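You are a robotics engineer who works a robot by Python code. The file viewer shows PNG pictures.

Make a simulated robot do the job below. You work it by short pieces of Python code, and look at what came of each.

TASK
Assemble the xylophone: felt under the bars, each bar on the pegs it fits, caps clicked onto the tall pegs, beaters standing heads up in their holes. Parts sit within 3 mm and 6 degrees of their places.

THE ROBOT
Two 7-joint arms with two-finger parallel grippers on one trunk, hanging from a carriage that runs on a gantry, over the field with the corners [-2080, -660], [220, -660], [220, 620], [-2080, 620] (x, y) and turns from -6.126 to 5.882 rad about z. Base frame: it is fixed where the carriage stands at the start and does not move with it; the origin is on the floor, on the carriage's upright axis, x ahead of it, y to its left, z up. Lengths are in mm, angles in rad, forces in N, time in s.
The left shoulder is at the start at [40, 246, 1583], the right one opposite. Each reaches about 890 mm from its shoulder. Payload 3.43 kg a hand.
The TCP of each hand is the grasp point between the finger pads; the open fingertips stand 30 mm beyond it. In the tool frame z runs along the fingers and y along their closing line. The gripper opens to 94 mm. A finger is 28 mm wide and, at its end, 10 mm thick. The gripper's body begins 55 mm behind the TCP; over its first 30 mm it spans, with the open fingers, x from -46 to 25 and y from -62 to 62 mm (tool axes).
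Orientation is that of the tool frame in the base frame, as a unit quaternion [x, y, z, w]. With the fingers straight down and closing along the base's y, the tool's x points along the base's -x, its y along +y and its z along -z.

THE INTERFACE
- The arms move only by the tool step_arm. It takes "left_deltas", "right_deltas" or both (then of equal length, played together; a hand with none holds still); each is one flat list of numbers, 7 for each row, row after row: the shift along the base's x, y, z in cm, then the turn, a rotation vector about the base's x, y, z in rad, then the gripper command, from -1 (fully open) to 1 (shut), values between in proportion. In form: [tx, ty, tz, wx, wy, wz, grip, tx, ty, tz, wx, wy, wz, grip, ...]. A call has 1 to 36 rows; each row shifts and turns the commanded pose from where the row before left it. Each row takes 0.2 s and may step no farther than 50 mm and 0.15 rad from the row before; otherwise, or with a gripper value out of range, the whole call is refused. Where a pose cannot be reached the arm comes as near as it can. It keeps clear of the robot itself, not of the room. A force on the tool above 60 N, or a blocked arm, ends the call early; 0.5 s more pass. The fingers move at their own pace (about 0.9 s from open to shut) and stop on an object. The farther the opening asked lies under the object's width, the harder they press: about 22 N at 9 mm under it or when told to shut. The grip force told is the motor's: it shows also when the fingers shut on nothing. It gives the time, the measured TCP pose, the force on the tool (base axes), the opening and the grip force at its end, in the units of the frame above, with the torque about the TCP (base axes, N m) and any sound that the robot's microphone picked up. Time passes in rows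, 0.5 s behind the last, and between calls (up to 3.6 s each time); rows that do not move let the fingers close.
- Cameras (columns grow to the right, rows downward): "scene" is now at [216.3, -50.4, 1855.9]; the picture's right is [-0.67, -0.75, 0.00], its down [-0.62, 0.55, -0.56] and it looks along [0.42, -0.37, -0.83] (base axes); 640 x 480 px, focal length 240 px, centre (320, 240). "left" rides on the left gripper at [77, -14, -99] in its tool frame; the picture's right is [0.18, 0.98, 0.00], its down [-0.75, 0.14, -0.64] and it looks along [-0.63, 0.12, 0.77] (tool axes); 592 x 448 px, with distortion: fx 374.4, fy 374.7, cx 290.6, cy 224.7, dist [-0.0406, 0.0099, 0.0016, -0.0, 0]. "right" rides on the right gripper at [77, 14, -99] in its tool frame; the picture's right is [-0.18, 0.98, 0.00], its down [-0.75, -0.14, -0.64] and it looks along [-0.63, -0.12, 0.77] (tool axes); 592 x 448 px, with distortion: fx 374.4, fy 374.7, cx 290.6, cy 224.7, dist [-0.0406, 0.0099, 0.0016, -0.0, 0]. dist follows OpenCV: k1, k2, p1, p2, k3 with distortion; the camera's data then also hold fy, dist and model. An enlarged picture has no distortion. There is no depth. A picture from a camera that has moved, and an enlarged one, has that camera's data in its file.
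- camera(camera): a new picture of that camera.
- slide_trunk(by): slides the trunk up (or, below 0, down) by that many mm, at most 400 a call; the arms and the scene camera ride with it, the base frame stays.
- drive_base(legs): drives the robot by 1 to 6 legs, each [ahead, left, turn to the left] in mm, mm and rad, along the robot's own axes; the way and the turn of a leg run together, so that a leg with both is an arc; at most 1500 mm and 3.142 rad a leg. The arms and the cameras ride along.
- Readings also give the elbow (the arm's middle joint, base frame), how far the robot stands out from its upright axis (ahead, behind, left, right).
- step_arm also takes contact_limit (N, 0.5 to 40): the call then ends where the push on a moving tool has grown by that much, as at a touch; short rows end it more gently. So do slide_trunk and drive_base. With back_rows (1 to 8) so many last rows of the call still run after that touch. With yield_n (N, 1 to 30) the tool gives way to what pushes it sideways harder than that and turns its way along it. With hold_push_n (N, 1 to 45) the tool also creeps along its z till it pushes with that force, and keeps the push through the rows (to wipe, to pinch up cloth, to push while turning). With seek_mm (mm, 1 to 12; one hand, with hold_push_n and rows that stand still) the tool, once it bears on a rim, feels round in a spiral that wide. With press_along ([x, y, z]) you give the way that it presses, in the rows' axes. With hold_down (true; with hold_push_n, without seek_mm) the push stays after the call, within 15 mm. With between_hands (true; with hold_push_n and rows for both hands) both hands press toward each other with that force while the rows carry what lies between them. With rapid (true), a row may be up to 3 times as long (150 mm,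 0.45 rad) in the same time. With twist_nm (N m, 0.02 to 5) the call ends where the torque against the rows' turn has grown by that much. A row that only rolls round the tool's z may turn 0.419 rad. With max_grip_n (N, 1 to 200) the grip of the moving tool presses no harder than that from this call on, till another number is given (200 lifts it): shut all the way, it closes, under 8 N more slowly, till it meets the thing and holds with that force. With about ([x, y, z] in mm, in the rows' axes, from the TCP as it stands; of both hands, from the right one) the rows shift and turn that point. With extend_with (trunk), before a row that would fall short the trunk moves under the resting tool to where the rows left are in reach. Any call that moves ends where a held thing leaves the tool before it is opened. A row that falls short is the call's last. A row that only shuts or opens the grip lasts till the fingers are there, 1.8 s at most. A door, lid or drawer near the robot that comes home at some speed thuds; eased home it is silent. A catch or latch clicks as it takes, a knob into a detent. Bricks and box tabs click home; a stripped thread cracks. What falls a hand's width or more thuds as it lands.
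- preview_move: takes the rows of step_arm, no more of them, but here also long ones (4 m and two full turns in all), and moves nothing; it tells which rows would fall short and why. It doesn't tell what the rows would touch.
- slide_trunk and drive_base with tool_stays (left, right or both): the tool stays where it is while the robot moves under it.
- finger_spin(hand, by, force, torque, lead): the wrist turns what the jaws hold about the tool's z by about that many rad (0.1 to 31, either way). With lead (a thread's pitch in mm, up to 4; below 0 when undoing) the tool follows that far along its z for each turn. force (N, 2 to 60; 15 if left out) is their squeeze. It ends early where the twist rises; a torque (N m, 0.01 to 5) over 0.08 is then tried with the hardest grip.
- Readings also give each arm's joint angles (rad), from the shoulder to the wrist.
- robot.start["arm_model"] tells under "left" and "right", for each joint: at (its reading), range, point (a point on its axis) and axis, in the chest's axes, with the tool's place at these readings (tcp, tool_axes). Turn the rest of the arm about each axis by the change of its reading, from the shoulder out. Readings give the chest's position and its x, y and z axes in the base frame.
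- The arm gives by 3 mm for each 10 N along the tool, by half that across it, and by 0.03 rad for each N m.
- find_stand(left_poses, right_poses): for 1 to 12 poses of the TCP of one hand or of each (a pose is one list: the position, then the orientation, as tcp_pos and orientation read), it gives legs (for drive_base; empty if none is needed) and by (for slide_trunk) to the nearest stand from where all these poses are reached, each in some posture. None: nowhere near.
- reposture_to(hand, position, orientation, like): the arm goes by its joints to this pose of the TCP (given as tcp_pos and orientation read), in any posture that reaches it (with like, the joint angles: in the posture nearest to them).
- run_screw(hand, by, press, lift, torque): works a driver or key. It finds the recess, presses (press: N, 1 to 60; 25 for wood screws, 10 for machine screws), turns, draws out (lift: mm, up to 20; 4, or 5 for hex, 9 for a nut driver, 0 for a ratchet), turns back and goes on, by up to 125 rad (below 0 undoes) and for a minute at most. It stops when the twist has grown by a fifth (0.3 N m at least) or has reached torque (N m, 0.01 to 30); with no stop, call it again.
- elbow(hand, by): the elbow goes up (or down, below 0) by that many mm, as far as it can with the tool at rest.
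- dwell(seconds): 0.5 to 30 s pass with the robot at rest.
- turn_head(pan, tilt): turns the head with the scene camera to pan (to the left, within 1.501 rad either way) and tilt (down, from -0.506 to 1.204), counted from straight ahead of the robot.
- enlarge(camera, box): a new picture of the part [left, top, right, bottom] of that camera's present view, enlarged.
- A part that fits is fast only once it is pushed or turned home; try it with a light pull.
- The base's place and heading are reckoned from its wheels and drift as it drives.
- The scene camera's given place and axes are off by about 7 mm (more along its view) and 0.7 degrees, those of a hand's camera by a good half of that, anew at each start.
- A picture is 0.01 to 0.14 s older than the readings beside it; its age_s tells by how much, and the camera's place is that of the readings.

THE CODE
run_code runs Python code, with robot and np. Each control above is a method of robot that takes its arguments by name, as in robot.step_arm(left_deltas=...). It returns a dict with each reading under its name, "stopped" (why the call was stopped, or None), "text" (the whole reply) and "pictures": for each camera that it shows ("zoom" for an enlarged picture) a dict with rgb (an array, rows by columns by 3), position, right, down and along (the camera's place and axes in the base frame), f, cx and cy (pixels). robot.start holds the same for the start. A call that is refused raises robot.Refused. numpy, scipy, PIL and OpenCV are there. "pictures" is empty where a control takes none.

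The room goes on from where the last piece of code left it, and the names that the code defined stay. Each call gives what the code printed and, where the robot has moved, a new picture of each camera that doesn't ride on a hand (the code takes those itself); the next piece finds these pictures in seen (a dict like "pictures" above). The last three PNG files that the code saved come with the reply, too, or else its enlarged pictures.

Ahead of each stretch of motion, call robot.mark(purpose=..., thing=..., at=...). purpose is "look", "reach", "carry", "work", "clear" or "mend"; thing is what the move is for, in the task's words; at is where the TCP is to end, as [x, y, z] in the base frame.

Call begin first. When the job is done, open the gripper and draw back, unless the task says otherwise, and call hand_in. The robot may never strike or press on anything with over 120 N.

Request:
begin()

```text
The code runs in /workdir/runs/start0.
time: 0.0
left_tcp_pos: [458.0, 63.8, 1067.8]
left_orientation: [0.001, 1.0, 0.001, 0.001]
left_wrist_force: [0.2, 0.2, -0.7]
left_wrist_torque: [-0.01, -0.04, 0.01]
left_gripper_width: 93.9
left_grasp_force: 0.1
left_joint angles: [0.173, -0.077, -0.393, 1.473, -0.045, -1.662, 0.443]
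left_elbow: [123.5, 210.0, 1256.6]
right_tcp_pos: [396.8, -398.4, 1081.3]
right_orientation: [0.001, 1.0, -0.001, -0.001]
right_wrist_force: [-0.3, -0.2, -1.1]
right_wrist_torque: [0.0, 0.03, -0.02]
right_gripper_width: 94.0
right_grasp_force: 0.0
right_joint angles: [-0.009, -0.01, 0.415, 1.742, -0.038, -1.73, -0.377]
right_elbow: [63.9, -253.2, 1245.0]
trunk travel left (down, up): [-736.0, 45.0]
robot x, y, heading: [-1.5, 1.2, 0.003]
stands out: [510.0, 94.0, 308.0, 460.0]
chest position: [-0.2, -0.6, 1583.0]
chest axes: [[1.0, 0.0, 0.0], [0.0, 1.0, 0.0], [0.0, 0.0, 1.0]]
head pan, tilt: [-0.73, 0.977]
at 0 s; pictures: scene
```

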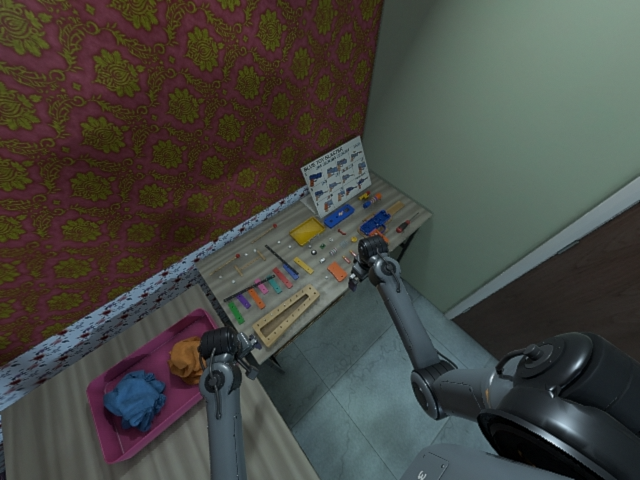

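```python
from PIL import Image
import json
print(robot.start.keys())
for k,v in robot.start.items():
    if k not in('pictures','text'): print(k, v)
p=robot.start['pictures']['scene']
print({k:v for k,v in p.items() if k!='rgb'})
r=robot.enlarge(camera='scene',box=[200,225,340,355])
z=r['pictures']['zoom']
print({k:v for k,v in z.items() if k!='rgb'}, z['rgb'].shape)
r=robot.enlarge(camera='scene',box=[280,130,440,290])
```

```text
dict_keys(['stopped', 'text', 'time', 'left_tcp_pos', 'left_orientation', 'left_wrist_force', 'left_wrist_torque', 'left_gripper_width', 'left_grasp_force', 'left_joint angles', 'left_elbow', 'right_tcp_pos', 'right_orientation', 'right_wrist_force', 'right_wrist_torque', 'right_gripper_width', 'right_grasp_force', 'right_joint angles', 'right_elbow', 'trunk travel left (down, up)', 'robot x, y, heading', 'stands out', 'chest position', 'chest axes', 'head pan, tilt', 'pictures', 'arm_model'])
stopped None
time 0.0
left_tcp_pos [458.0, 63.8, 1067.8]
left_orientation [0.001, 1.0, 0.001, 0.001]
left_wrist_force [0.2, 0.2, -0.7]
left_wrist_torque [-0.01, -0.04, 0.01]
left_gripper_width 93.9
left_grasp_force 0.1
left_joint angles [0.173, -0.077, -0.393, 1.473, -0.045, -1.662, 0.443]
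left_elbow [123.5, 210.0, 1256.6]
right_tcp_pos [396.8, -398.4, 1081.3]
right_orientation [0.001, 1.0, -0.001, -0.001]
right_wrist_force [-0.3, -0.2, -1.1]
right_wrist_torque [0.0, 0.03, -0.02]
right_gripper_width 94.0
right_grasp_force 0.0
right_joint angles [-0.009, -0.01, 0.415, 1.742, -0.038, -1.73, -0.377]
right_elbow [63.9, -253.2, 1245.0]
trunk travel left (down, up) [-736.0, 45.0]
robot x, y, heading [-1.5, 1.2, 0.003]
stands out [510.0, 94.0, 308.0, 460.0]
chest position [-0.2, -0.6, 1583.0]
chest axes [[1.0, 0.0, 0.0], [0.0, 1.0, 0.0], [0.0, 0.0, 1.0]]
head pan, tilt [-0.73, 0.977]
arm_model {'left': {'at': [0.17244, -0.07662, -0.39235, 1.47271, -0.04503, -1.6612, 0.44419], 'range': [[-1.15192, 2.96706], [-0.40143, 2.56563], [-2.56563, 2.56563], [0.03491, 2.51327], [-1.46608, 1.46608], [-2.00713, 2.00713], [-3.00197, 3.00197]], 'point': [[40.0, 173.2, 0.0], [40.0, 246.2, 0.0], [57.4, 238.4, -99.8], [126.3, 208.3, -326.9], [388.6, 97.6, -332.5], [458.8, 64.2, -325.5], [458.8, 64.2, -380.5]], 'axis': [[0.0, -1.0, 0.0], [0.9852, 0.0, 0.1715], [-0.171, 0.0765, 0.9823], [-0.3888, -0.9213, 0.0041], [-0.0816, 0.0388, 0.9959], [-0.4297, -0.903, 0.0], [0.0, 0.0, 1.0]], 'slides': [False, False, False, False, False, False, False], 'tcp': [458.8, 64.2, -515.5], 'tool_axes': [[-1.0, 0.0, 0.0], [0.0, 1.0, 0.0], [0.0, 0.0, -1.0]]}, 'right': {'at': [-0.0096, -0.011, 0.41521, 1.74184, -0.03927, -1.72875, -0.37664], 'range': [[-1.15192, 2.96706], [-0.40143, 2.56563], [-2.56563, 2.56563], [0.03491, 2.51327], [-1.46608, 1.46608], [-2.00713, 2.00713], [-3.00197, 3.00197]], 'point': [[40.0, -173.2, 0.0], [40.0, -246.2, 0.0], [39.0, -245.1, -101.6], [65.4, -255.1, -339.2], [325.6, -369.9, -325.6], [397.4, -398.3, -313.3], [397.4, -398.3, -368.3]], 'axis': [[0.0, -1.0, 0.0], [-1.0, 0.0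, 0.0096], [-0.0096, 0.011, -0.9999], [-0.4035, -0.915, -0.0062], [0.1463, -0.0578, -0.9876], [-0.3678, -0.9299, 0.0], [0.0, 0.0, -1.0]], 'slides': [False, False, False, False, False, False, False], 'tcp': [397.4, -398.3, -503.3], 'tool_axes': [[-1.0, 0.0, 0.0], [0.0, 1.0, 0.0], [0.0, 0.0, -1.0]]}}
{'position': array([ 216.3,  -50.4, 1855.9]), 'right': array([-0.667 , -0.7451,  0.    ]), 'down': array([-0.618 ,  0.5532, -0.5586]), 'along': array([ 0.4162, -0.3726, -0.8294]), 'f': 240.4, 'cx': 320.0, 'cy': 240.0, 'age_s': 0.132}
{'position': array([ 216.3,  -50.4, 1855.9]), 'right': array([-0.667 , -0.7451,  0.    ]), 'down': array([-0.618 ,  0.5532, -0.5586]), 'along': array([ 0.4162, -0.3726, -0.8294]), 'f': 887.6, 'cx': 504.6, 'cy': 55.4, 'age_s': 0.132} (480, 640, 3)
at 0 s; pictures: 002_zoom.png, 003_zoom.png
```

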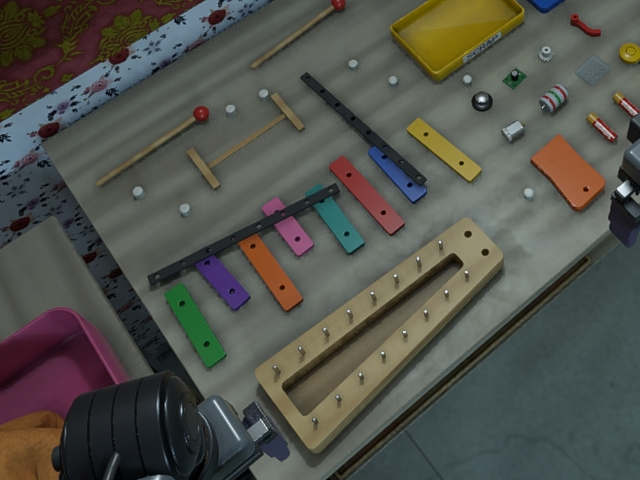

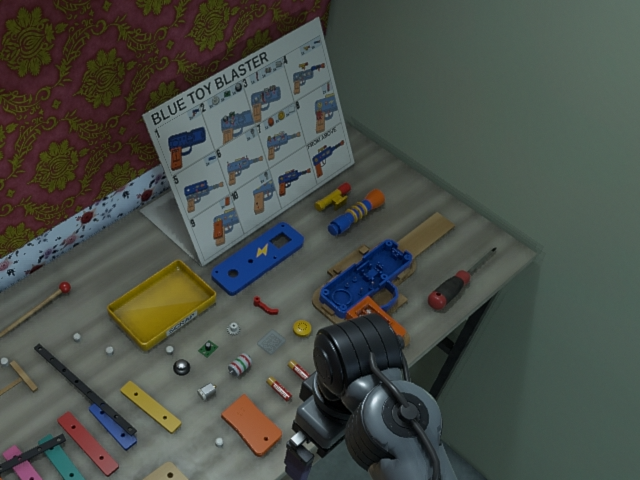

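```python
import cv2
def zoom(cam,box,name=None):
    r=robot.enlarge(camera=cam,box=box)
    z=r['pictures']['zoom']
    if name: Image.fromarray(z['rgb']).save(name)
    return z
Z1=zoom('scene',[245,275,330,352],'a.png')
Z2=zoom('scene',[215,255,305,330],'b.png')
Z3=zoom('scene',[205,220,305,295],'c.png')
```

```text
at 0 s; pictures: a.png, b.png, c.png
```

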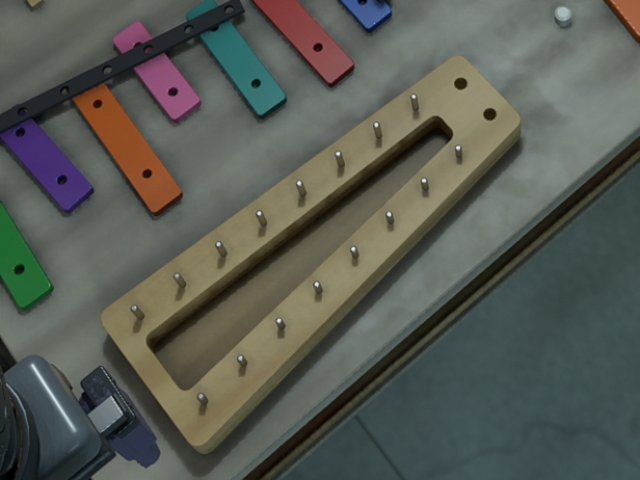

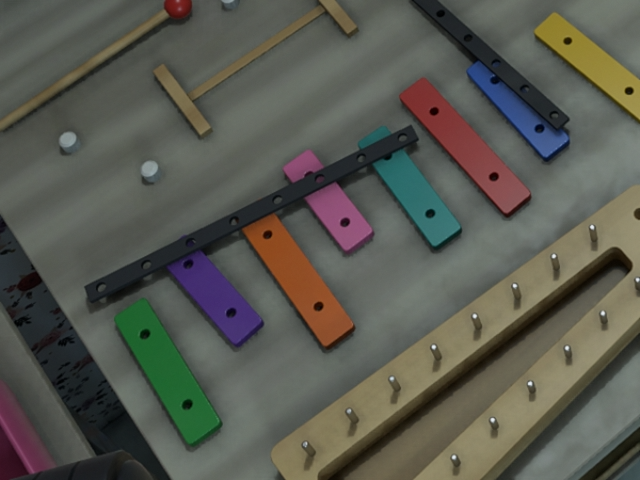

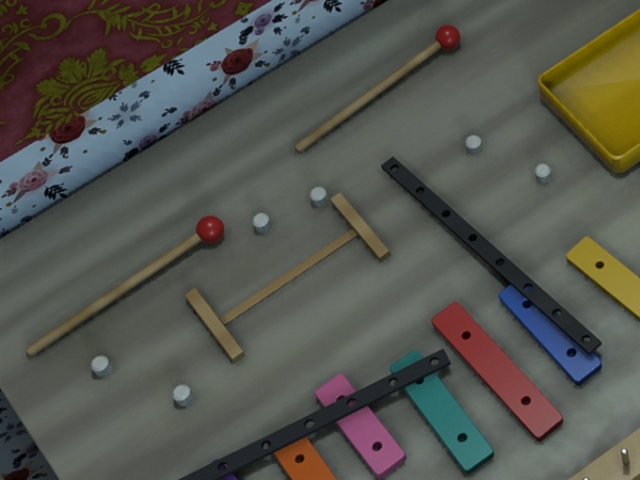

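```python
def cam(c,name=None):
    r=robot.camera(camera=c)
    z=r['pictures'][c]
    if name: Image.fromarray(z['rgb']).save(name)
    return z
L0=cam('left','a.png'); R0=cam('right','b.png')
for z in (L0,R0): print({k:v for k,v in z.items() if k!='rgb'})
Z4=zoom('scene',[285,225,365,290],'c.png')
```

```text
{'position': array([ 380.3,   51.7, 1165.9]), 'right': array([-0.1837,  0.983 , -0.0012]), 'down': array([0.7539, 0.1417, 0.6415]), 'along': array([ 0.6307,  0.117 , -0.7671]), 'f': 374.4, 'cx': 290.6, 'cy': 224.7, 'fy': 374.7, 'dist': array([-0.0406,  0.0099,  0.0016, -0.    ,  0.    ]), 'model': 'radial', 'age_s': 0.135}
{'position': array([ 321.1, -383.5, 1180.6]), 'right': array([ 1.836e-01,  9.830e-01, -3.000e-04]), 'down': array([ 0.7539, -0.1407,  0.6418]), 'along': array([ 0.6308, -0.1181, -0.7669]), 'f': 374.4, 'cx': 290.6, 'cy': 224.7, 'fy': 374.7, 'dist': array([-0.0406,  0.0099,  0.0016, -0.    ,  0.    ]), 'model': 'radial', 'age_s': 0.117}
at 0 s; pictures: a.png, b.png, c.png
```

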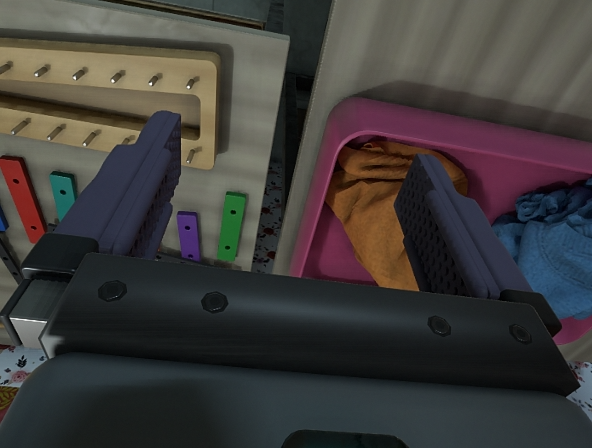

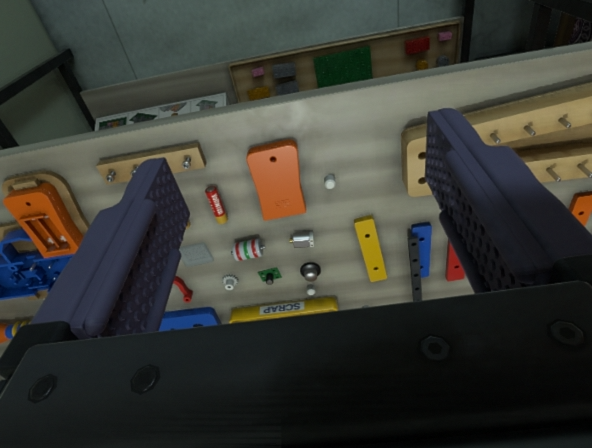

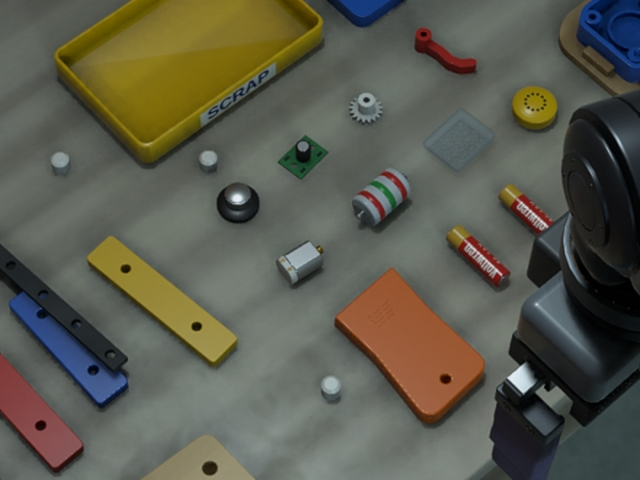

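```python
def ray(z,u,v):
    fx=z['f']; fy=z.get('fy',fx)
    if 'dist' in z and z['dist'] is not None:
        K=np.array([[fx,0,z['cx']],[0,fy,z['cy']],[0,0,1]])
        n=cv2.undistortPoints(np.array([[[u,v]]],float),K,np.array(z['dist'],float))[0,0]
    else: n=[(u-z['cx'])/fx,(v-z['cy'])/fy]
    d=n[0]*z['right']+n[1]*z['down']+z['along']
    return np.array(z['position'],float), d/np.linalg.norm(d)
def onz(z,u,v,h):
    o,d=ray(z,u,v); return o+d*(h-o[2])/d[2]
def proj(z,P):
    P=np.atleast_2d(np.array(P,float))-z['position']
    x=P@z['right']; y=P@z['down']; w=P@z['along']
    x=x/w;y=y/w
    fx=z['f']; fy=z.get('fy',fx)
    if 'dist' in z and z['dist'] is not None:
        k1,k2,p1,p2,k3=z['dist']; r2=x*x+y*y; k=1+k1*r2+k2*r2*r2+k3*r2**3
        x,y=x*k+2*p1*x*y+p2*(r2+2*x*x), y*k+p1*(r2+2*y*y)+2*p2*x*y
    return np.stack([x*fx+z['cx'],y*fy+z['cy']],1)
def tri(*obs):
    A=np.zeros((3,3));b=np.zeros(3);R=[]
    for z,u,v in obs:
        o,d=ray(z,u,v); M=np.eye(3)-np.outer(d,d); A+=M;b+=M@o;R.append((o,M))
    P=np.linalg.solve(A,b)
    return P,[round(float(np.linalg.norm(M@(P-o))),1) for o,M in R]
np.set_printoptions(precision=1,suppress=True,linewidth=150)
print(tri((L0,233,212),(Z2,187,404)),tri((L0,228,248),(Z2,145,333)))
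print(tri((R0,367,235),(Z4,196,326)),tri((R0,376,267),(Z4,125,268)))
print(tri((R0,329,180),(Z4,331,385)))
print(tri((R0,273,159),(Z4,446,378)))
print(tri((L0,193,80),(Z1,202,396)))
ZL=zoom('left',[0,20,300,280],'a.png')
ZR=zoom('right',[290,70,592,320],'b.png')
```

```text
(array([690.6,  21.8, 773.8]), [11.1, 11.1]) (array([750.3,  19.1, 781.4]), [12.7, 12.7])
(array([ 635.4, -350.6,  843.1]), [4.1, 4.1]) (array([ 698.7, -342.8,  839.9]), [5.7, 5.7])
(array([ 547.2, -386.2,  845.5]), [4.1, 4.1])
(array([ 498. , -435.4,  866.9]), [2.7, 2.7])
(array([545.8, -35. , 722.4]), [2.3, 2.3])
at 0 s; pictures: a.png, b.png
```

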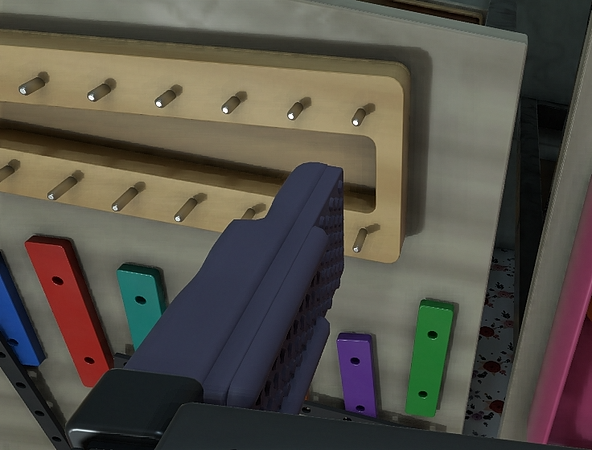

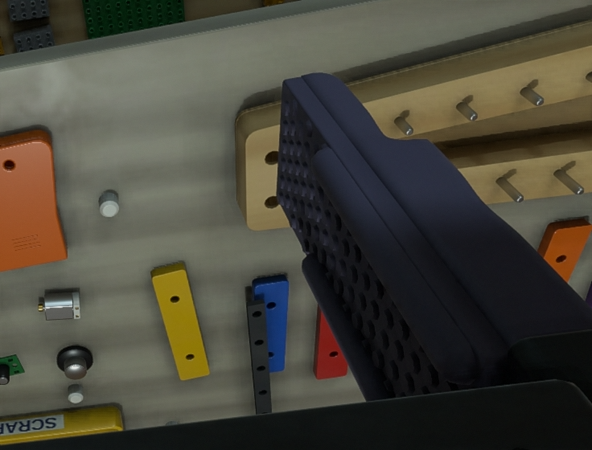

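```python
for a,b,c in [((ZL,26,91),(ZR,537,99),(Z1,354,249)),]:
    pass
ZL2=zoom('left',[0,40,120,130],'a.png')
ZR2=zoom('right',[470,90,592,200],'b.png')
```

```text
at 0 s; pictures: a.png, b.png
```

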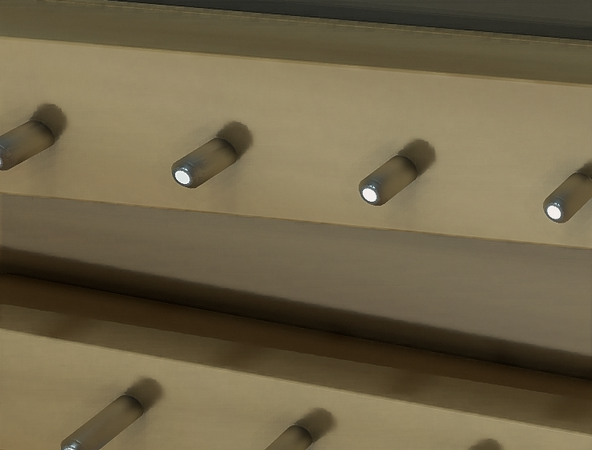

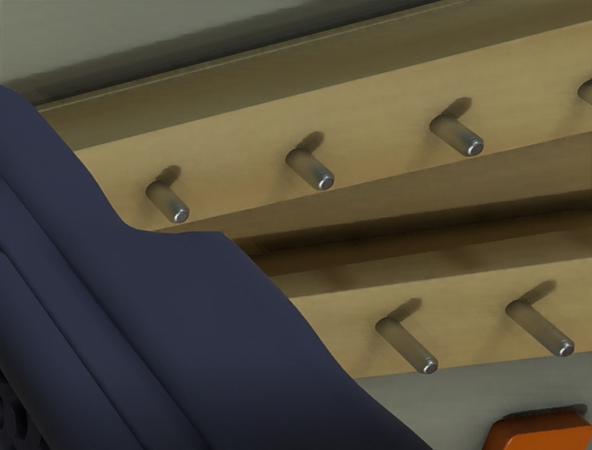

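```python
print('tip',tri((ZL2,182,177),(ZR2,476,148)),tri((ZL2,182,177),(ZR2,476,148),(Z1,354,249)))
print('base',tri((ZL2,222,150),(ZR2,442,126)))
print('alt',tri((ZL2,182,177),(ZR2,325,183)))
print('alt',tri((ZL2,370,195),(ZR2,476,148)))
for h in (780,800,820,840,860):
    print(h,[onz(Z1,*p,h) for p in [(202,396),(354,249),(458,149)]], onz(ZL2,182,177,h), onz(ZR2,476,148,h))
```

```text
tip (array([ 522.1, -144.3,  843.9]), [1.3, 1.3]) (array([ 519.1, -153.6,  847. ]), [10.2, 6.0, 13.9])
base (array([ 522.2, -144.5,  829.9]), [1.8, 1.8])
alt (array([ 537.6, -162.1,  817. ]), [4.8, 4.8])
alt (array([ 534.1, -126.2,  817.6]), [4.7, 4.7])
780 [array([527. , -36.6, 780. ]), array([ 536.4, -175.1,  780. ]), array([ 543.1, -278.6,  780. ])] [ 548.6 -182.7  780. ] [562.2 -98.6 780. ]
800 [array([521.2, -36.9, 800. ]), array([ 530.4, -172.8,  800. ]), array([ 537. , -274.3,  800. ])] [ 539.9 -170.5  800. ] [ 550.1 -112.8  800. ]
820 [array([515.4, -37.1, 820. ]), array([ 524.5, -170.4,  820. ]), array([ 531. , -270.1,  820. ])] [ 531.1 -158.4  820. ] [ 538.1 -127.   820. ]
840 [array([509.6, -37.4, 840. ]), array([ 518.5, -168.1,  840. ]), array([ 524.9, -265.8,  840. ])] [ 522.4 -146.2  840. ] [ 526.1 -141.3  840. ]
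860 [array([503.9, -37.6, 860. ]), array([ 512.6, -165.8,  860. ]), array([ 518.8, -261.6,  860. ])] [ 513.7 -134.1  860. ] [ 514.  -155.5  860. ]
at 0 s; pictures: none, as the robot has not moved
```

```python
for h in (800,810,820,830,840,850):
    s=[onz(Z1,*p,h) for p in [(202,396),(458,149)]]
    l=[onz(ZL,*p,h) for p in [(356,122),(25,91)]]
    r=[onz(ZR2,*p,h) for p in [(180,215),(476,148)]]
    print(h,np.linalg.norm(s[0]-s[1])/7,np.linalg.norm(l[0]-l[1])/5,np.linalg.norm(r[0]-r[1])/2, l[0],r[0], onz(ZR,272,158,h-14),onz(Z1,489,114,h-14))
```

```text
800 33.99685462450765 36.70435844176346 38.14466464712751 [526.2 -23.2 800. ] [ 556.4 -188.9  800. ] [ 568.4 -269.8  786. ] [ 546.5 -312.2  786. ]
810 33.67488422366942 35.701233040239444 37.1424401424736 [522.2 -21.2 810. ] [ 550.2 -194.   810. ] [ 562.1 -272.7  796. ] [ 543.4 -309.8  796. ]
820 33.35291382283121 34.69810763871544 36.140215637819715 [518.2 -19.1 820. ] [ 544.  -199.1  820. ] [ 555.9 -275.6  806. ] [ 540.3 -307.3  806. ]
830 33.03094342199299 33.69498223719143 35.137991133165784 [514.3 -17.1 830. ] [ 537.8 -204.2  830. ] [ 549.6 -278.5  816. ] [ 537.2 -304.9  816. ]
840 32.70897302115477 32.69185683566742 34.135766628511895 [510.3 -15.  840. ] [ 531.6 -209.3  840. ] [ 543.3 -281.3  826. ] [ 534.1 -302.4  826. ]
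850 32.387002620316544 31.688731434143428 33.13354212385798 [506.3 -13.  850. ] [ 525.5 -214.4  850. ] [ 537.1 -284.2  836. ] [ 531. -300.  836.]
at 0 s; pictures: none, as the robot has not moved
```

```python
def topdown(z,h,x0,x1,y0,y1,s=2.0,off=(0,0,0),grid=50):
    # picture: up = +x, left = +y
    W=int((y1-y0)*s);H=int((x1-x0)*s)
    yy=y1-(np.arange(W)+0.5)/s; xx=x1-(np.arange(H)+0.5)/s
    X,Y=np.meshgrid(xx,yy,indexing='ij')
    P=np.stack([X.ravel(),Y.ravel(),np.full(X.size,h)],1)-np.array(off)
    uv=proj(z,P).astype(np.float32)
    im=cv2.remap(z['rgb'],uv[:,0].reshape(H,W),uv[:,1].reshape(H,W),cv2.INTER_CUBIC)
    return im
def gridon(im,x0,x1,y0,y1,s,grid=50):
    im=im.copy()
    for x in np.arange(np.ceil(x0/grid)*grid,x1+1,grid):
        v=int((x1-x)*s); cv2.line(im,(0,v),(12,v),(255,255,0),1); cv2.putText(im,str(int(x)),(14,v+4),0,0.4,(255,255,0),1)
        for y in np.arange(np.ceil(y0/grid)*grid,y1+1,grid):
            cv2.drawMarker(im,(int((y1-y)*s),v),(255,255,0),cv2.MARKER_CROSS,5,1)
    for y in np.arange(np.ceil(y0/grid)*grid,y1+1,grid):
        u=int((y1-y)*s); cv2.putText(im,str(int(y)),(u-12,12),0,0.4,(255,255,0),1)
    return im
def mosaic(zs,h,x0,x1,y0,y1,s,off=(0,0,0)):
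    out=None
    for z in zs:
        im=topdown(z,h,x0,x1,y0,y1,s,off)
        if out is None: out=im
        else:
            m=cv2.erode((im.sum(2)>0).astype(np.uint8),np.ones((5,5)))>0; out[m]=im[m]
    return out
S0=robot.start['pictures']['scene']
ext=(440,1000,-480,120)
m=mosaic([S0,Z4,Z3,Z2,Z1],812,*ext,1.8,off=(3,22,0))
Image.fromarray(gridon(m,*ext,1.8)).save('a.png')
Z5=zoom('scene',[218,268,282,312],'b.png')
Z6=zoom('scene',[258,236,308,284],'c.png')
```

```text
at 0 s; pictures: a.png, b.png, c.png
```

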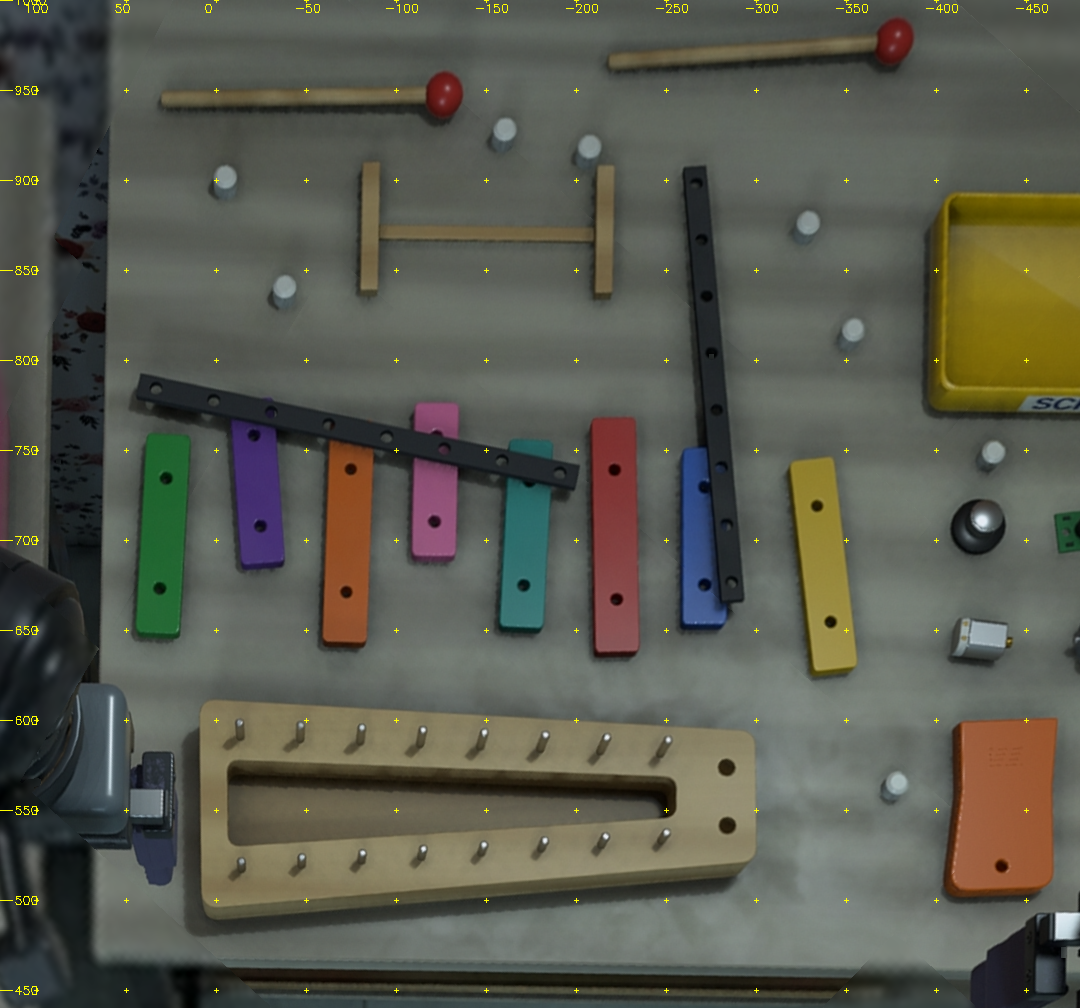

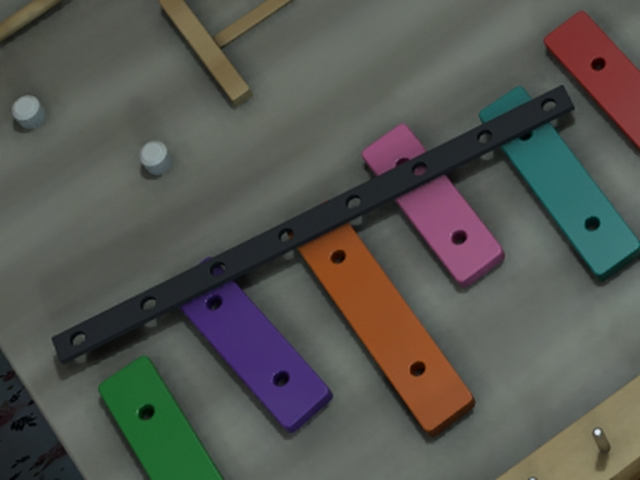

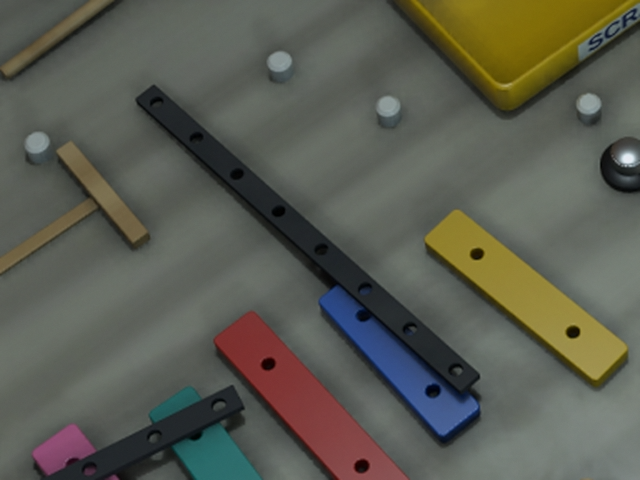

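```python
Z7=zoom('scene',[140,270,260,390],'a.png')
ZL3=zoom('left',[280,0,592,260],'b.png')
Image.fromarray(cv2.resize(S0['rgb'],None,fx=2,fy=2,interpolation=cv2.INTER_CUBIC)).save('c.png')
```

```text
at 0 s; pictures: a.png, b.png, c.png
```

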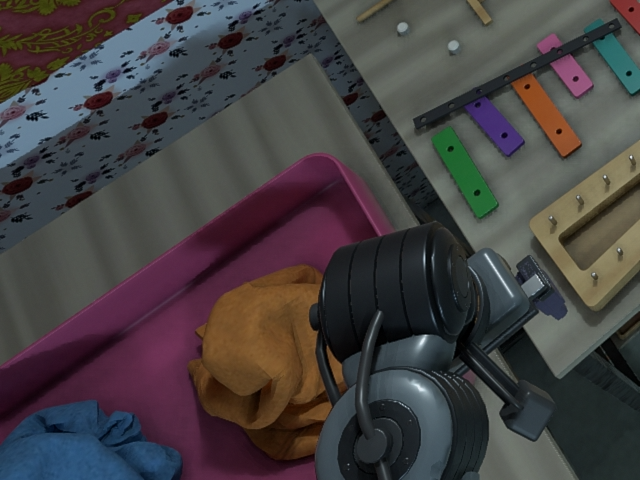

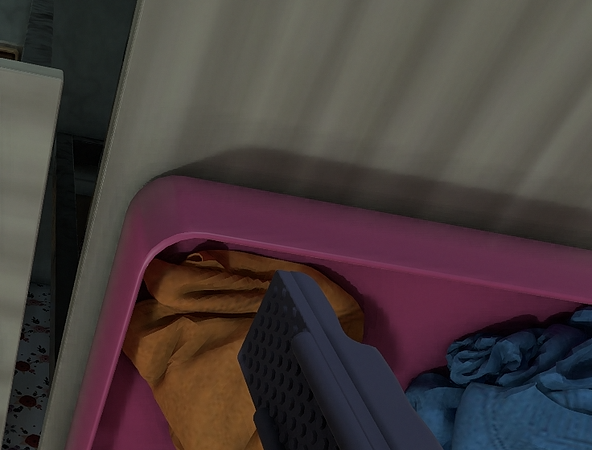

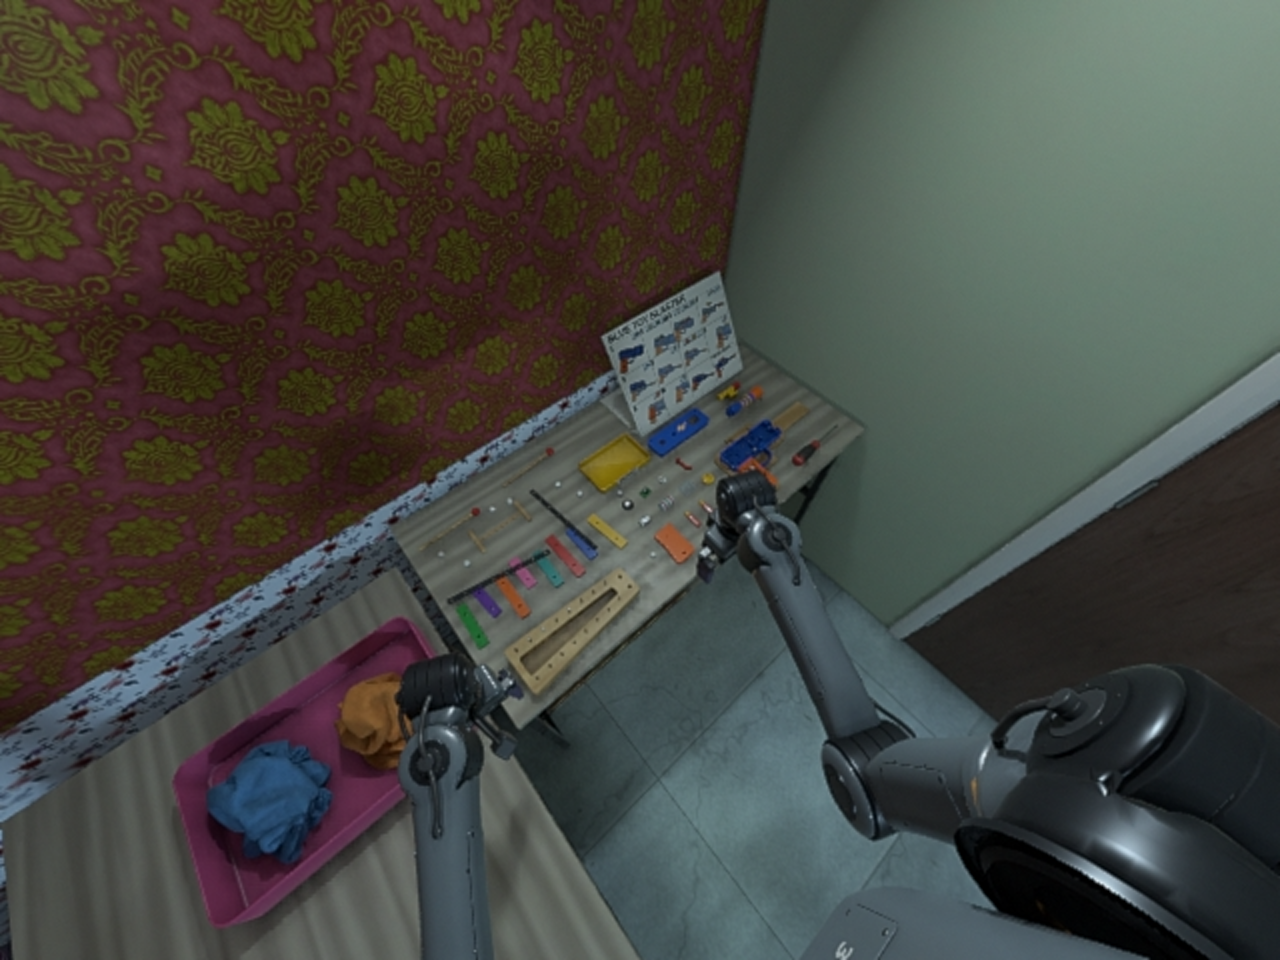

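```python
off=np.array([3,22,0])
for h in (780,820,860,900,940,980):
    print(h,'table edge L',onz(ZL3,140,0,h),onz(ZL3,40,440,h),'S',onz(S0,318,478,h)+off,onz(S0,199,285,h)+off)
for h in (860,900,940,980):
    print(h,'tray rim L',onz(ZL3,220,240,h),onz(ZL3,580,303,h),'S',onz(S0,115,463,h)+off,onz(S0,195,406,h)+off)
print('far edge',onz(S0,194,263,806)+off,onz(S0,300,201,806)+off, onz(S0,432,214,806)+off)
from scipy.spatial.transform import Rotation as Rot
from scipy.optimize import least_squares
AM=robot.start['arm_model']
def fk(side,q):
    m=AM[side]; R=np.eye(3); t=np.zeros(3); pts=[]
    for i in range(7):
        p=np.array(m['point'][i]); a=np.array(m['axis'][i],float); a/=np.linalg.norm(a)
        pts.append(R@p+t)
        Ri=Rot.from_rotvec(a*(q[i]-m['at'][i])).as_matrix()
        t=t+R@(p-Ri@p); R=R@Ri
    return R@np.array(m['tcp'])+t, R@np.array(m['tool_axes']).T, pts
def ik(side,P,Rm,stand,q0=None,w=0.02):
    x,y,th,zc=stand; Rc=Rot.from_euler('z',th).as_matrix()
    Pc=Rc.T@(np.array(P)-[x,y,zc]); Rr=Rc.T@Rm
    rg=np.array(AM[side]['range']); q0=np.array(AM[side]['at'] if q0 is None else q0)
    def f(q):
        p,R,_=fk(side,q)
        return np.r_[(p-Pc)/100,Rot.from_matrix(R@Rr.T).as_rotvec()*3,w*(q-q0)*np.array([.3,1,1,.1,1,.3,.05])]
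    s=least_squares(f,np.clip(q0,rg[:,0]+.06,rg[:,1]-.06),bounds=(rg[:,0]+.05,rg[:,1]-.05))
    p,R,pts=fk(side,s.x)
    return s.x,np.linalg.norm(p-Pc),np.linalg.norm(Rot.from_matrix(R@Rr.T).as_rotvec()),Rc@pts[3]+[x,y,zc]
RD=np.array([[-1,0,0],[0,1,0],[0,0,-1.]])
def Rz(a): return Rot.from_euler('z',a).as_matrix()
def Rx(a): return Rot.from_euler('x',a).as_matrix()
def Ry(a): return Rot.from_euler('y',a).as_matrix()
T=[((550,-13,865),0),((550,-245,865),0),((550,-245,960),0),((700,27,835),0),((690,-337,835),0),((760,-78,840),1.45),((760,-78,840),-1.7),((585,-130,865),1.55),((585,-130,865),-1.6),((520,-130,865),1.6),((520,-130,865),-1.5),((787,-277,835),0),((895,-5,835),0),((895,-5,900),0),((922,-160,835),0),((872,-328,835),0),((745,-431,835),0),((562,-377,835),0)]
for st in [(215,0,0.45,1330)]:
    print(st)
    for P,a in T:
        q,e,er,el=ik('right',P,Rz(a)@RD,st)
        print(P,a,np.round(q,2).tolist(),round(e,1),round(er,3),el)
```

```text
780 table edge L [426.3 100.2 780. ] [755.9  99.9 780. ] S [ 71.4 112.7 780. ] [952.2  93.7 780. ]
820 table edge L [421.6  95.2 820. ] [716.9  94.9 820. ] S [ 76.9 107.4 820. ] [925.   89.1 820. ]
860 table edge L [416.8  90.2 860. ] [678.   89.9 860. ] S [ 82.4 102.2 860. ] [897.7  84.6 860. ]
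900 table edge L [412.   85.1 900. ] [639.1  84.9 900. ] S [ 87.9  96.9 900. ] [870.5  80.1 900. ]
940 table edge L [407.2  80.1 940. ] [600.1  79.9 940. ] S [ 93.4  91.7 940. ] [843.2  75.5 940. ]
980 table edge L [402.5  75.1 980. ] [561.2  74.9 980. ] S [ 98.9  86.5 980. ] [816.  71. 980.]
860 tray rim L [514.5 160.1 860. ] [513.9 374.4 860. ] S [523.6 545.  860. ] [494.9 296.8 860. ]
900 tray rim L [496.9 145.9 900. ] [496.4 332.2 900. ] S [511.3 522.  900. ] [483.8 283.8 900. ]
940 tray rim L [479.4 131.7 940. ] [478.9 290.  940. ] S [499.1 499.  940. ] [472.8 270.7 940. ]
980 tray rim L [461.8 117.5 980. ] [461.5 247.8 980. ] S [486.9 475.9 980. ] [461.7 257.6 980. ]
far edge [1059.7   55.9  806. ] [1032.1 -597.4  806. ] [  454.5 -1092.7   806. ]
(215, 0, 0.45, 1330)
(550, -13, 865) 0 [-0.36, -0.0, -0.19, 2.15, -0.29, -1.81, 0.91] 0.0 0.0 [ 273.9 -237.8 1002. ]
(550, -245, 865) 0 [-0.53, -0.31, 0.51, 2.32, 0.12, -1.72, -0.25] 0.0 0.0 [ 193.3 -186.6 1032.8]
(550, -245, 960) 0 [-0.52, -0.11, 0.42, 2.46, 0.32, -1.96, -0.27] 27.8 0.002 [ 217.5 -245.3 1022.9]
(700, 27, 835) 0 [0.06, -0.04, -0.08, 1.68, -0.19, -1.75, 0.72] 0.0 0.0 [ 397.3 -168.   994. ]
(690, -337, 835) 0 [-0.09, -0.06, 0.79, 1.86, 0.1, -1.76, -0.44] 0.0 0.0 [ 352.9 -209.3  989.8]
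(760, -78, 840) 1.45 [0.09, -0.01, 0.18, 1.67, -0.12, -1.75, -1.07] 0.0 0.0 [ 414.7 -181.4  995.3]
(760, -78, 840) -1.7 [0.09, -0.0, 0.18, 1.67, -0.11, -1.75, 2.08] 0.0 0.0 [ 414.7 -181.6  995.2]
(585, -130, 865) 1.55 [-0.45, -0.11, 0.17, 2.23, -0.11, -1.78, -1.19] 0.0 0.0 [ 239.  -228.  1012.2]
(585, -130, 865) -1.6 [-0.45, -0.1, 0.16, 2.23, -0.11, -1.78, 1.96] 0.0 0.0 [ 239.1 -228.3 1012.1]
(520, -130, 865) 1.6 [-0.66, -0.08, 0.08, 2.35, -0.15, -1.69, -1.11] 0.0 0.0 [ 182.6 -260.4 1043.9]
(520, -130, 865) -1.5 [-0.66, -0.08, 0.08, 2.35, -0.15, -1.69, 1.99] 0.0 0.0 [ 182.7 -260.7 1043.9]
(787, -277, 835) 0 [0.1, 0.07, 0.61, 1.61, 0.01, -1.73, -0.18] 0.0 0.0 [ 430.5 -217.   997.8]
(895, -5, 835) 0 [0.58, 0.06, 0.08, 0.97, -0.06, -1.55, 0.41] 0.0 0.0 [ 557.9 -132.2 1064.2]
(895, -5, 900) 0 [0.58, 0.05, 0.11, 1.15, -0.12, -1.73, 0.45] 0.0 0.0 [ 556.4 -130.7 1063.5]
(922, -160, 835) 0 [0.52, 0.19, 0.32, 1.01, -0.03, -1.57, 0.11] 0.0 0.0 [ 562.2 -189.3 1058.2]
(872, -328, 835) 0 [0.33, 0.26, 0.64, 1.22, 0.01, -1.63, -0.24] 0.0 0.0 [ 519.6 -243.1 1033. ]
(745, -431, 835) 0 [0.08, 0.14, 0.94, 1.56, 0.1, -1.72, -0.6] 0.0 0.0 [ 431.8 -250.6 1001.1]
(562, -377, 835) 0 [-0.23, -0.3, 1.0, 2.09, 0.27, -1.72, -0.85] 0.0 0.0 [ 272.2 -164.1 1003.2]
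at 0 s; pictures: none, as the robot has not moved
```

```python
robot.mark(purpose='reach',thing='felt strip',at=[724,-188,1081])
r=robot.drive_base(legs=[[219,12,0.35]])
print(r['text'])
R1=cam('right','a.png'); L1=cam('left','b.png')
```

```text
time: 2.0
left_tcp_pos: [623.1, 273.9, 1067.5]
left_orientation: [-0.179, 0.984, -0.001, 0.0]
left_wrist_force: [0.4, -0.4, 0.1]
left_wrist_torque: [0.0, 0.03, 0.0]
left_gripper_width: 93.9
left_grasp_force: 0.0
left_joint angles: [0.173, -0.077, -0.393, 1.473, -0.045, -1.662, 0.445]
left_elbow: [264.2, 291.6, 1255.0]
right_tcp_pos: [730.1, -179.6, 1080.0]
right_orientation: [-0.18, 0.984, 0.0, 0.0]
right_wrist_force: [-0.2, 0.5, -0.5]
right_wrist_torque: [-0.01, -0.01, -0.01]
right_gripper_width: 94.0
right_grasp_force: 0.2
right_joint angles: [-0.01, -0.01, 0.415, 1.742, -0.038, -1.73, -0.377]
right_elbow: [366.4, -164.5, 1243.7]
trunk travel left (down, up): [-736.0, 45.0]
robot x, y, heading: [214.7, 54.8, 0.363]
stands out: [510.0, 94.0, 308.0, 460.0]
chest position: [215.7, 52.1, 1584.0]
chest axes: [[0.9352, 0.3541, 0.0001], [-0.3541, 0.9352, 0.0], [-0.0001, -0.0001, 1.0]]
head pan, tilt: [-0.73, 0.977]
at 2 s; pictures: scene, a.png, b.png
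```

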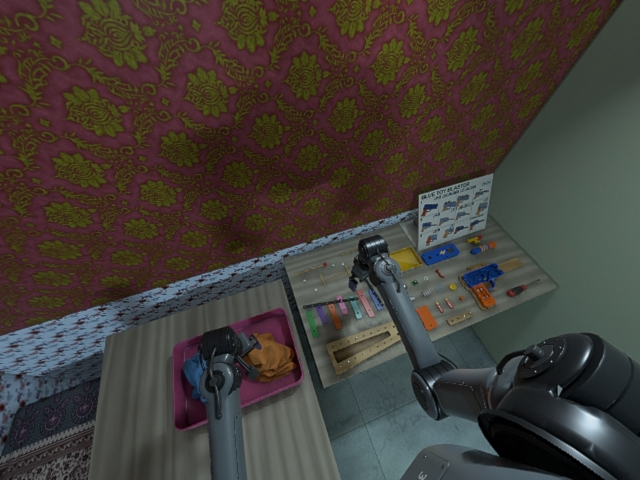

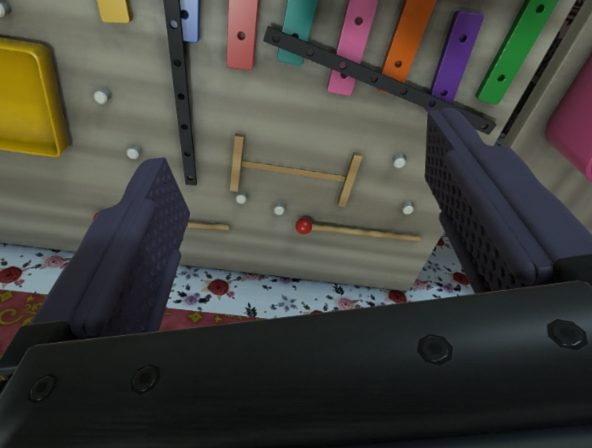

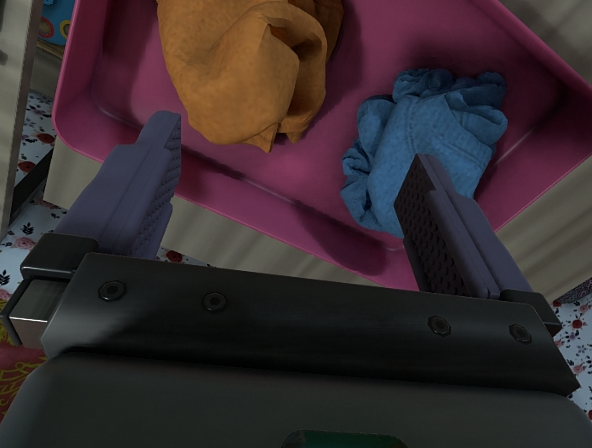

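```python
S1=seen['scene']
print({k:v for k,v in S1.items() if k!='rgb'})
ZR1a=zoom('right',[130,0,330,150],'a.png')
ZR1b=zoom('right',[300,0,520,165],'b.png')
ZS1=zoom('scene',[230,260,410,400],'c.png')
print('tray far corner', tri((S1,283,311),(Z7,328,158)), tri((S1,283,311),(L1,62,135)))
print('left table far corner', tri((S1,282,280),(Z7,313,54)))
print('xylo table far corner', tri((S1,284,258),(S0,194,263)), tri((S1,284,258),(R1,408,289)))
```

```text
{'position': array([ 436.8,   81.4, 1855.9]), 'right': array([-0.4, -0.9, -0. ]), 'down': array([-0.8,  0.3, -0.6]), 'along': array([ 0.5, -0.2, -0.8]), 'f': 240.4, 'cx': 320.0, 'cy': 240.0, 'age_s': 0.121}
tray far corner (array([795.3, 110. , 836.8]), [3.5, 3.5]) (array([802.6, 121.3, 832.8]), [10.9, 10.9])
left table far corner (array([973.3,  75.1, 757.2]), [2.0, 2.0])
xylo table far corner (array([1066.9,   34.4,  793.7]), [0.6, 0.6]) (array([1035. ,   39.9,  834.5]), [8.0, 8.0])
at 2 s; pictures: a.png, b.png, c.png
```

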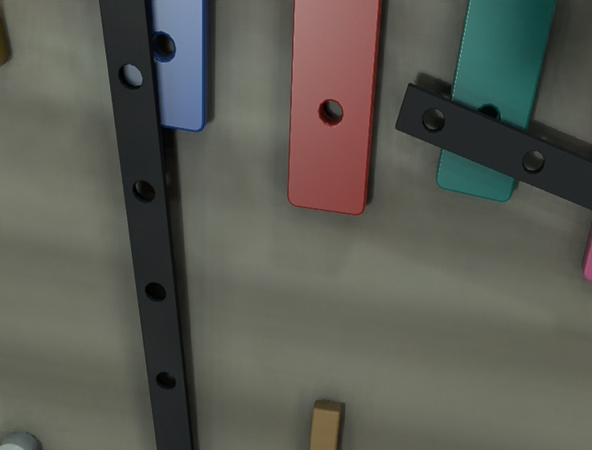

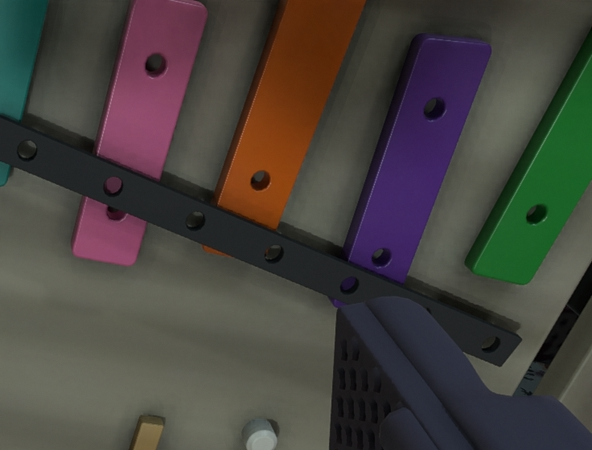

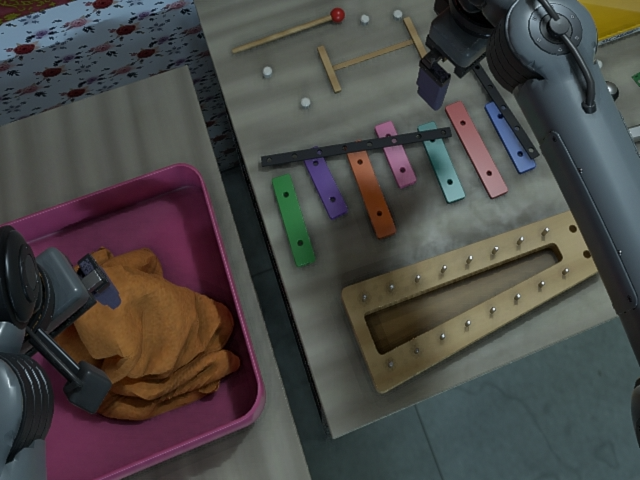

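```python
np.set_printoptions(precision=2,suppress=True,linewidth=160)
print('red far',tri((ZR,334,353),(ZR1a,331,112)))
print('strip2 h3',tri((ZR,262,367),(ZR1a,131,76)),'h4',tri((ZR,263,392),(ZR1a,144,190)))
print('green far L0/R1',tri((ZL,422,394),(ZR1b,537,213)),'purple near',tri((ZL,357,360),(ZR1b,434,108)))
st=(215.7,52.1,0.362,1370)
for P,t,yaw in [((550,130,1020),25,-90),((550,140,990),30,-90),((530,140,990),30,-82),((500,130,990),30,-75),((550,150,960),35,-90)]:
    Rm=Rz(np.radians(yaw+90))@Rx(-np.radians(t))@Rz(-np.pi/2)@RD
    q,e,er,el=ik('left',P,Rm,st); print(P,t,q,round(e,1),round(er,3),el, np.array(P)+Rm@[77,-14,-99])
T=[((550,-13,865),0),((550,-245,865),0),((550,-245,930),0),((700,27,835),0),((690,-337,835),0),((760,-78,840),1.45),((760,-78,960),1.45),((585,-130,865),1.55),((520,-130,865),1.6),((520,-130,950),1.6),((787,-277,835),0),((895,-5,835),0),((922,-160,835),0),((872,-328,835),0),((745,-431,835),0),((562,-377,835),0)]
for P,a in T:
    q,e,er,el=ik('right',P,Rz(a)@RD,st)
    print(P,a,q,round(e,1),round(er,3),el)
```

```text
red far (array([ 742.09, -222.42,  813.41]), [0.8, 0.8])
strip2 h3 (array([ 740.82, -280.99,  820.25]), [1.1, 1.1]) h4 (array([ 773.79, -278.51,  818.76]), [0.7, 0.7])
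green far L0/R1 (array([734.3 ,  32.75, 804.57]), [2.8, 2.8]) purple near (array([708.91, -19.5 , 801.76]), [1.3, 1.3])
(550, 130, 1020) 25 [-0.12 -0.35 -0.46  2.    0.15 -1.96 -1.63] 14.7 0.057 [ 201.56  171.31 1055.67] [ 536.    241.62 1077.18]
(550, 140, 990) 30 [-0.12 -0.35 -0.41  1.95  0.39 -1.96 -1.9 ] 7.6 0.031 [ 203.73  173.51 1055.06] [ 536.    256.18 1037.24]
(530, 140, 990) 30 [-0.2  -0.35 -0.41  2.05  0.33 -1.94 -1.76] 0.0 0.0 [ 178.43  164.07 1056.87] [ 499.97  253.1  1037.24]
(500, 130, 990) 30 [-0.36 -0.35 -0.43  2.16  0.21 -1.85 -1.57] 0.0 0.0 [ 133.4   146.29 1066.48] [ 456.41  238.6  1037.24]
(550, 150, 960) 35 [-0.1  -0.35 -0.36  1.86  0.66 -1.96 -2.2 ] 5.2 0.025 [ 210.14  177.34 1054.42] [536.   269.86 996.93]
(550, -13, 865) 0 [-0.4   0.03 -0.15  2.08 -0.25 -1.69  0.76] 0.0 0.0 [ 245.87 -206.52 1045.88]
(550, -245, 865) 0 [-0.41 -0.31  0.62  2.15  0.11 -1.65 -0.43] 0.0 0.0 [ 208.91 -123.31 1058.77]
(550, -245, 930) 0 [-0.43 -0.26  0.59  2.32  0.15 -1.83 -0.42] 0.0 0.0 [ 209.57 -139.86 1056.77]
(700, 27, 835) 0 [ 0.04 -0.01 -0.09  1.59 -0.16 -1.64  0.61] 0.0 0.0 [ 379.75 -141.04 1032.81]
(690, -337, 835) 0 [-0.01 -0.    0.81  1.65  0.06 -1.64 -0.51] 0.0 0.0 [ 364.75 -177.22 1030.87]
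(760, -78, 840) 1.45 [ 0.1   0.01  0.18  1.54 -0.1  -1.64 -1.17] 0.0 0.0 [ 405.03 -149.97 1036.24]
(760, -78, 960) 1.45 [ 0.15  0.02  0.16  1.81 -0.01 -1.96 -1.24] 1.4 0.005 [ 420.5  -146.9  1039.76]
(585, -130, 865) 1.55 [-0.42 -0.12  0.23  2.11 -0.08 -1.67 -1.37] 0.0 0.0 [ 225.26 -173.02 1049.9 ]
(520, -130, 865) 1.6 [-0.63 -0.13  0.18  2.23 -0.1  -1.59 -1.36] 0.0 0.0 [ 163.46 -188.85 1080.36]
(520, -130, 950) 1.6 [-0.61 -0.15  0.18  2.46 -0.07 -1.83 -1.4 ] 0.0 0.0 [ 166.76 -181.78 1077.85]
(787, -277, 835) 0 [ 0.17  0.12  0.6   1.4  -0.   -1.6  -0.25] 0.0 0.0 [ 436.03 -188.21 1044.38]
(895, -5, 835) 0 [ 0.63  0.05  0.07  0.77 -0.   -1.4   0.28] 0.0 0.0 [ 557.62 -101.95 1115.63]
(922, -160, 835) 0 [ 0.63  0.21  0.29  0.73  0.   -1.39  0.  ] 0.0 0.0 [ 572.48 -162.21 1121.26]
(872, -328, 835) 0 [ 0.44  0.32  0.59  0.92 -0.   -1.46 -0.3 ] 0.0 0.0 [ 532.13 -223.19 1095.27]
(745, -431, 835) 0 [ 0.17  0.22  0.92  1.3   0.05 -1.58 -0.62] 0.0 0.0 [ 443.84 -231.24 1052.92]
(562, -377, 835) 0 [-0.13 -0.22  1.06  1.88  0.18 -1.63 -0.89] 0.0 0.0 [ 296.61 -131.68 1034.1 ]
at 2 s; pictures: none, as the robot has not moved
```

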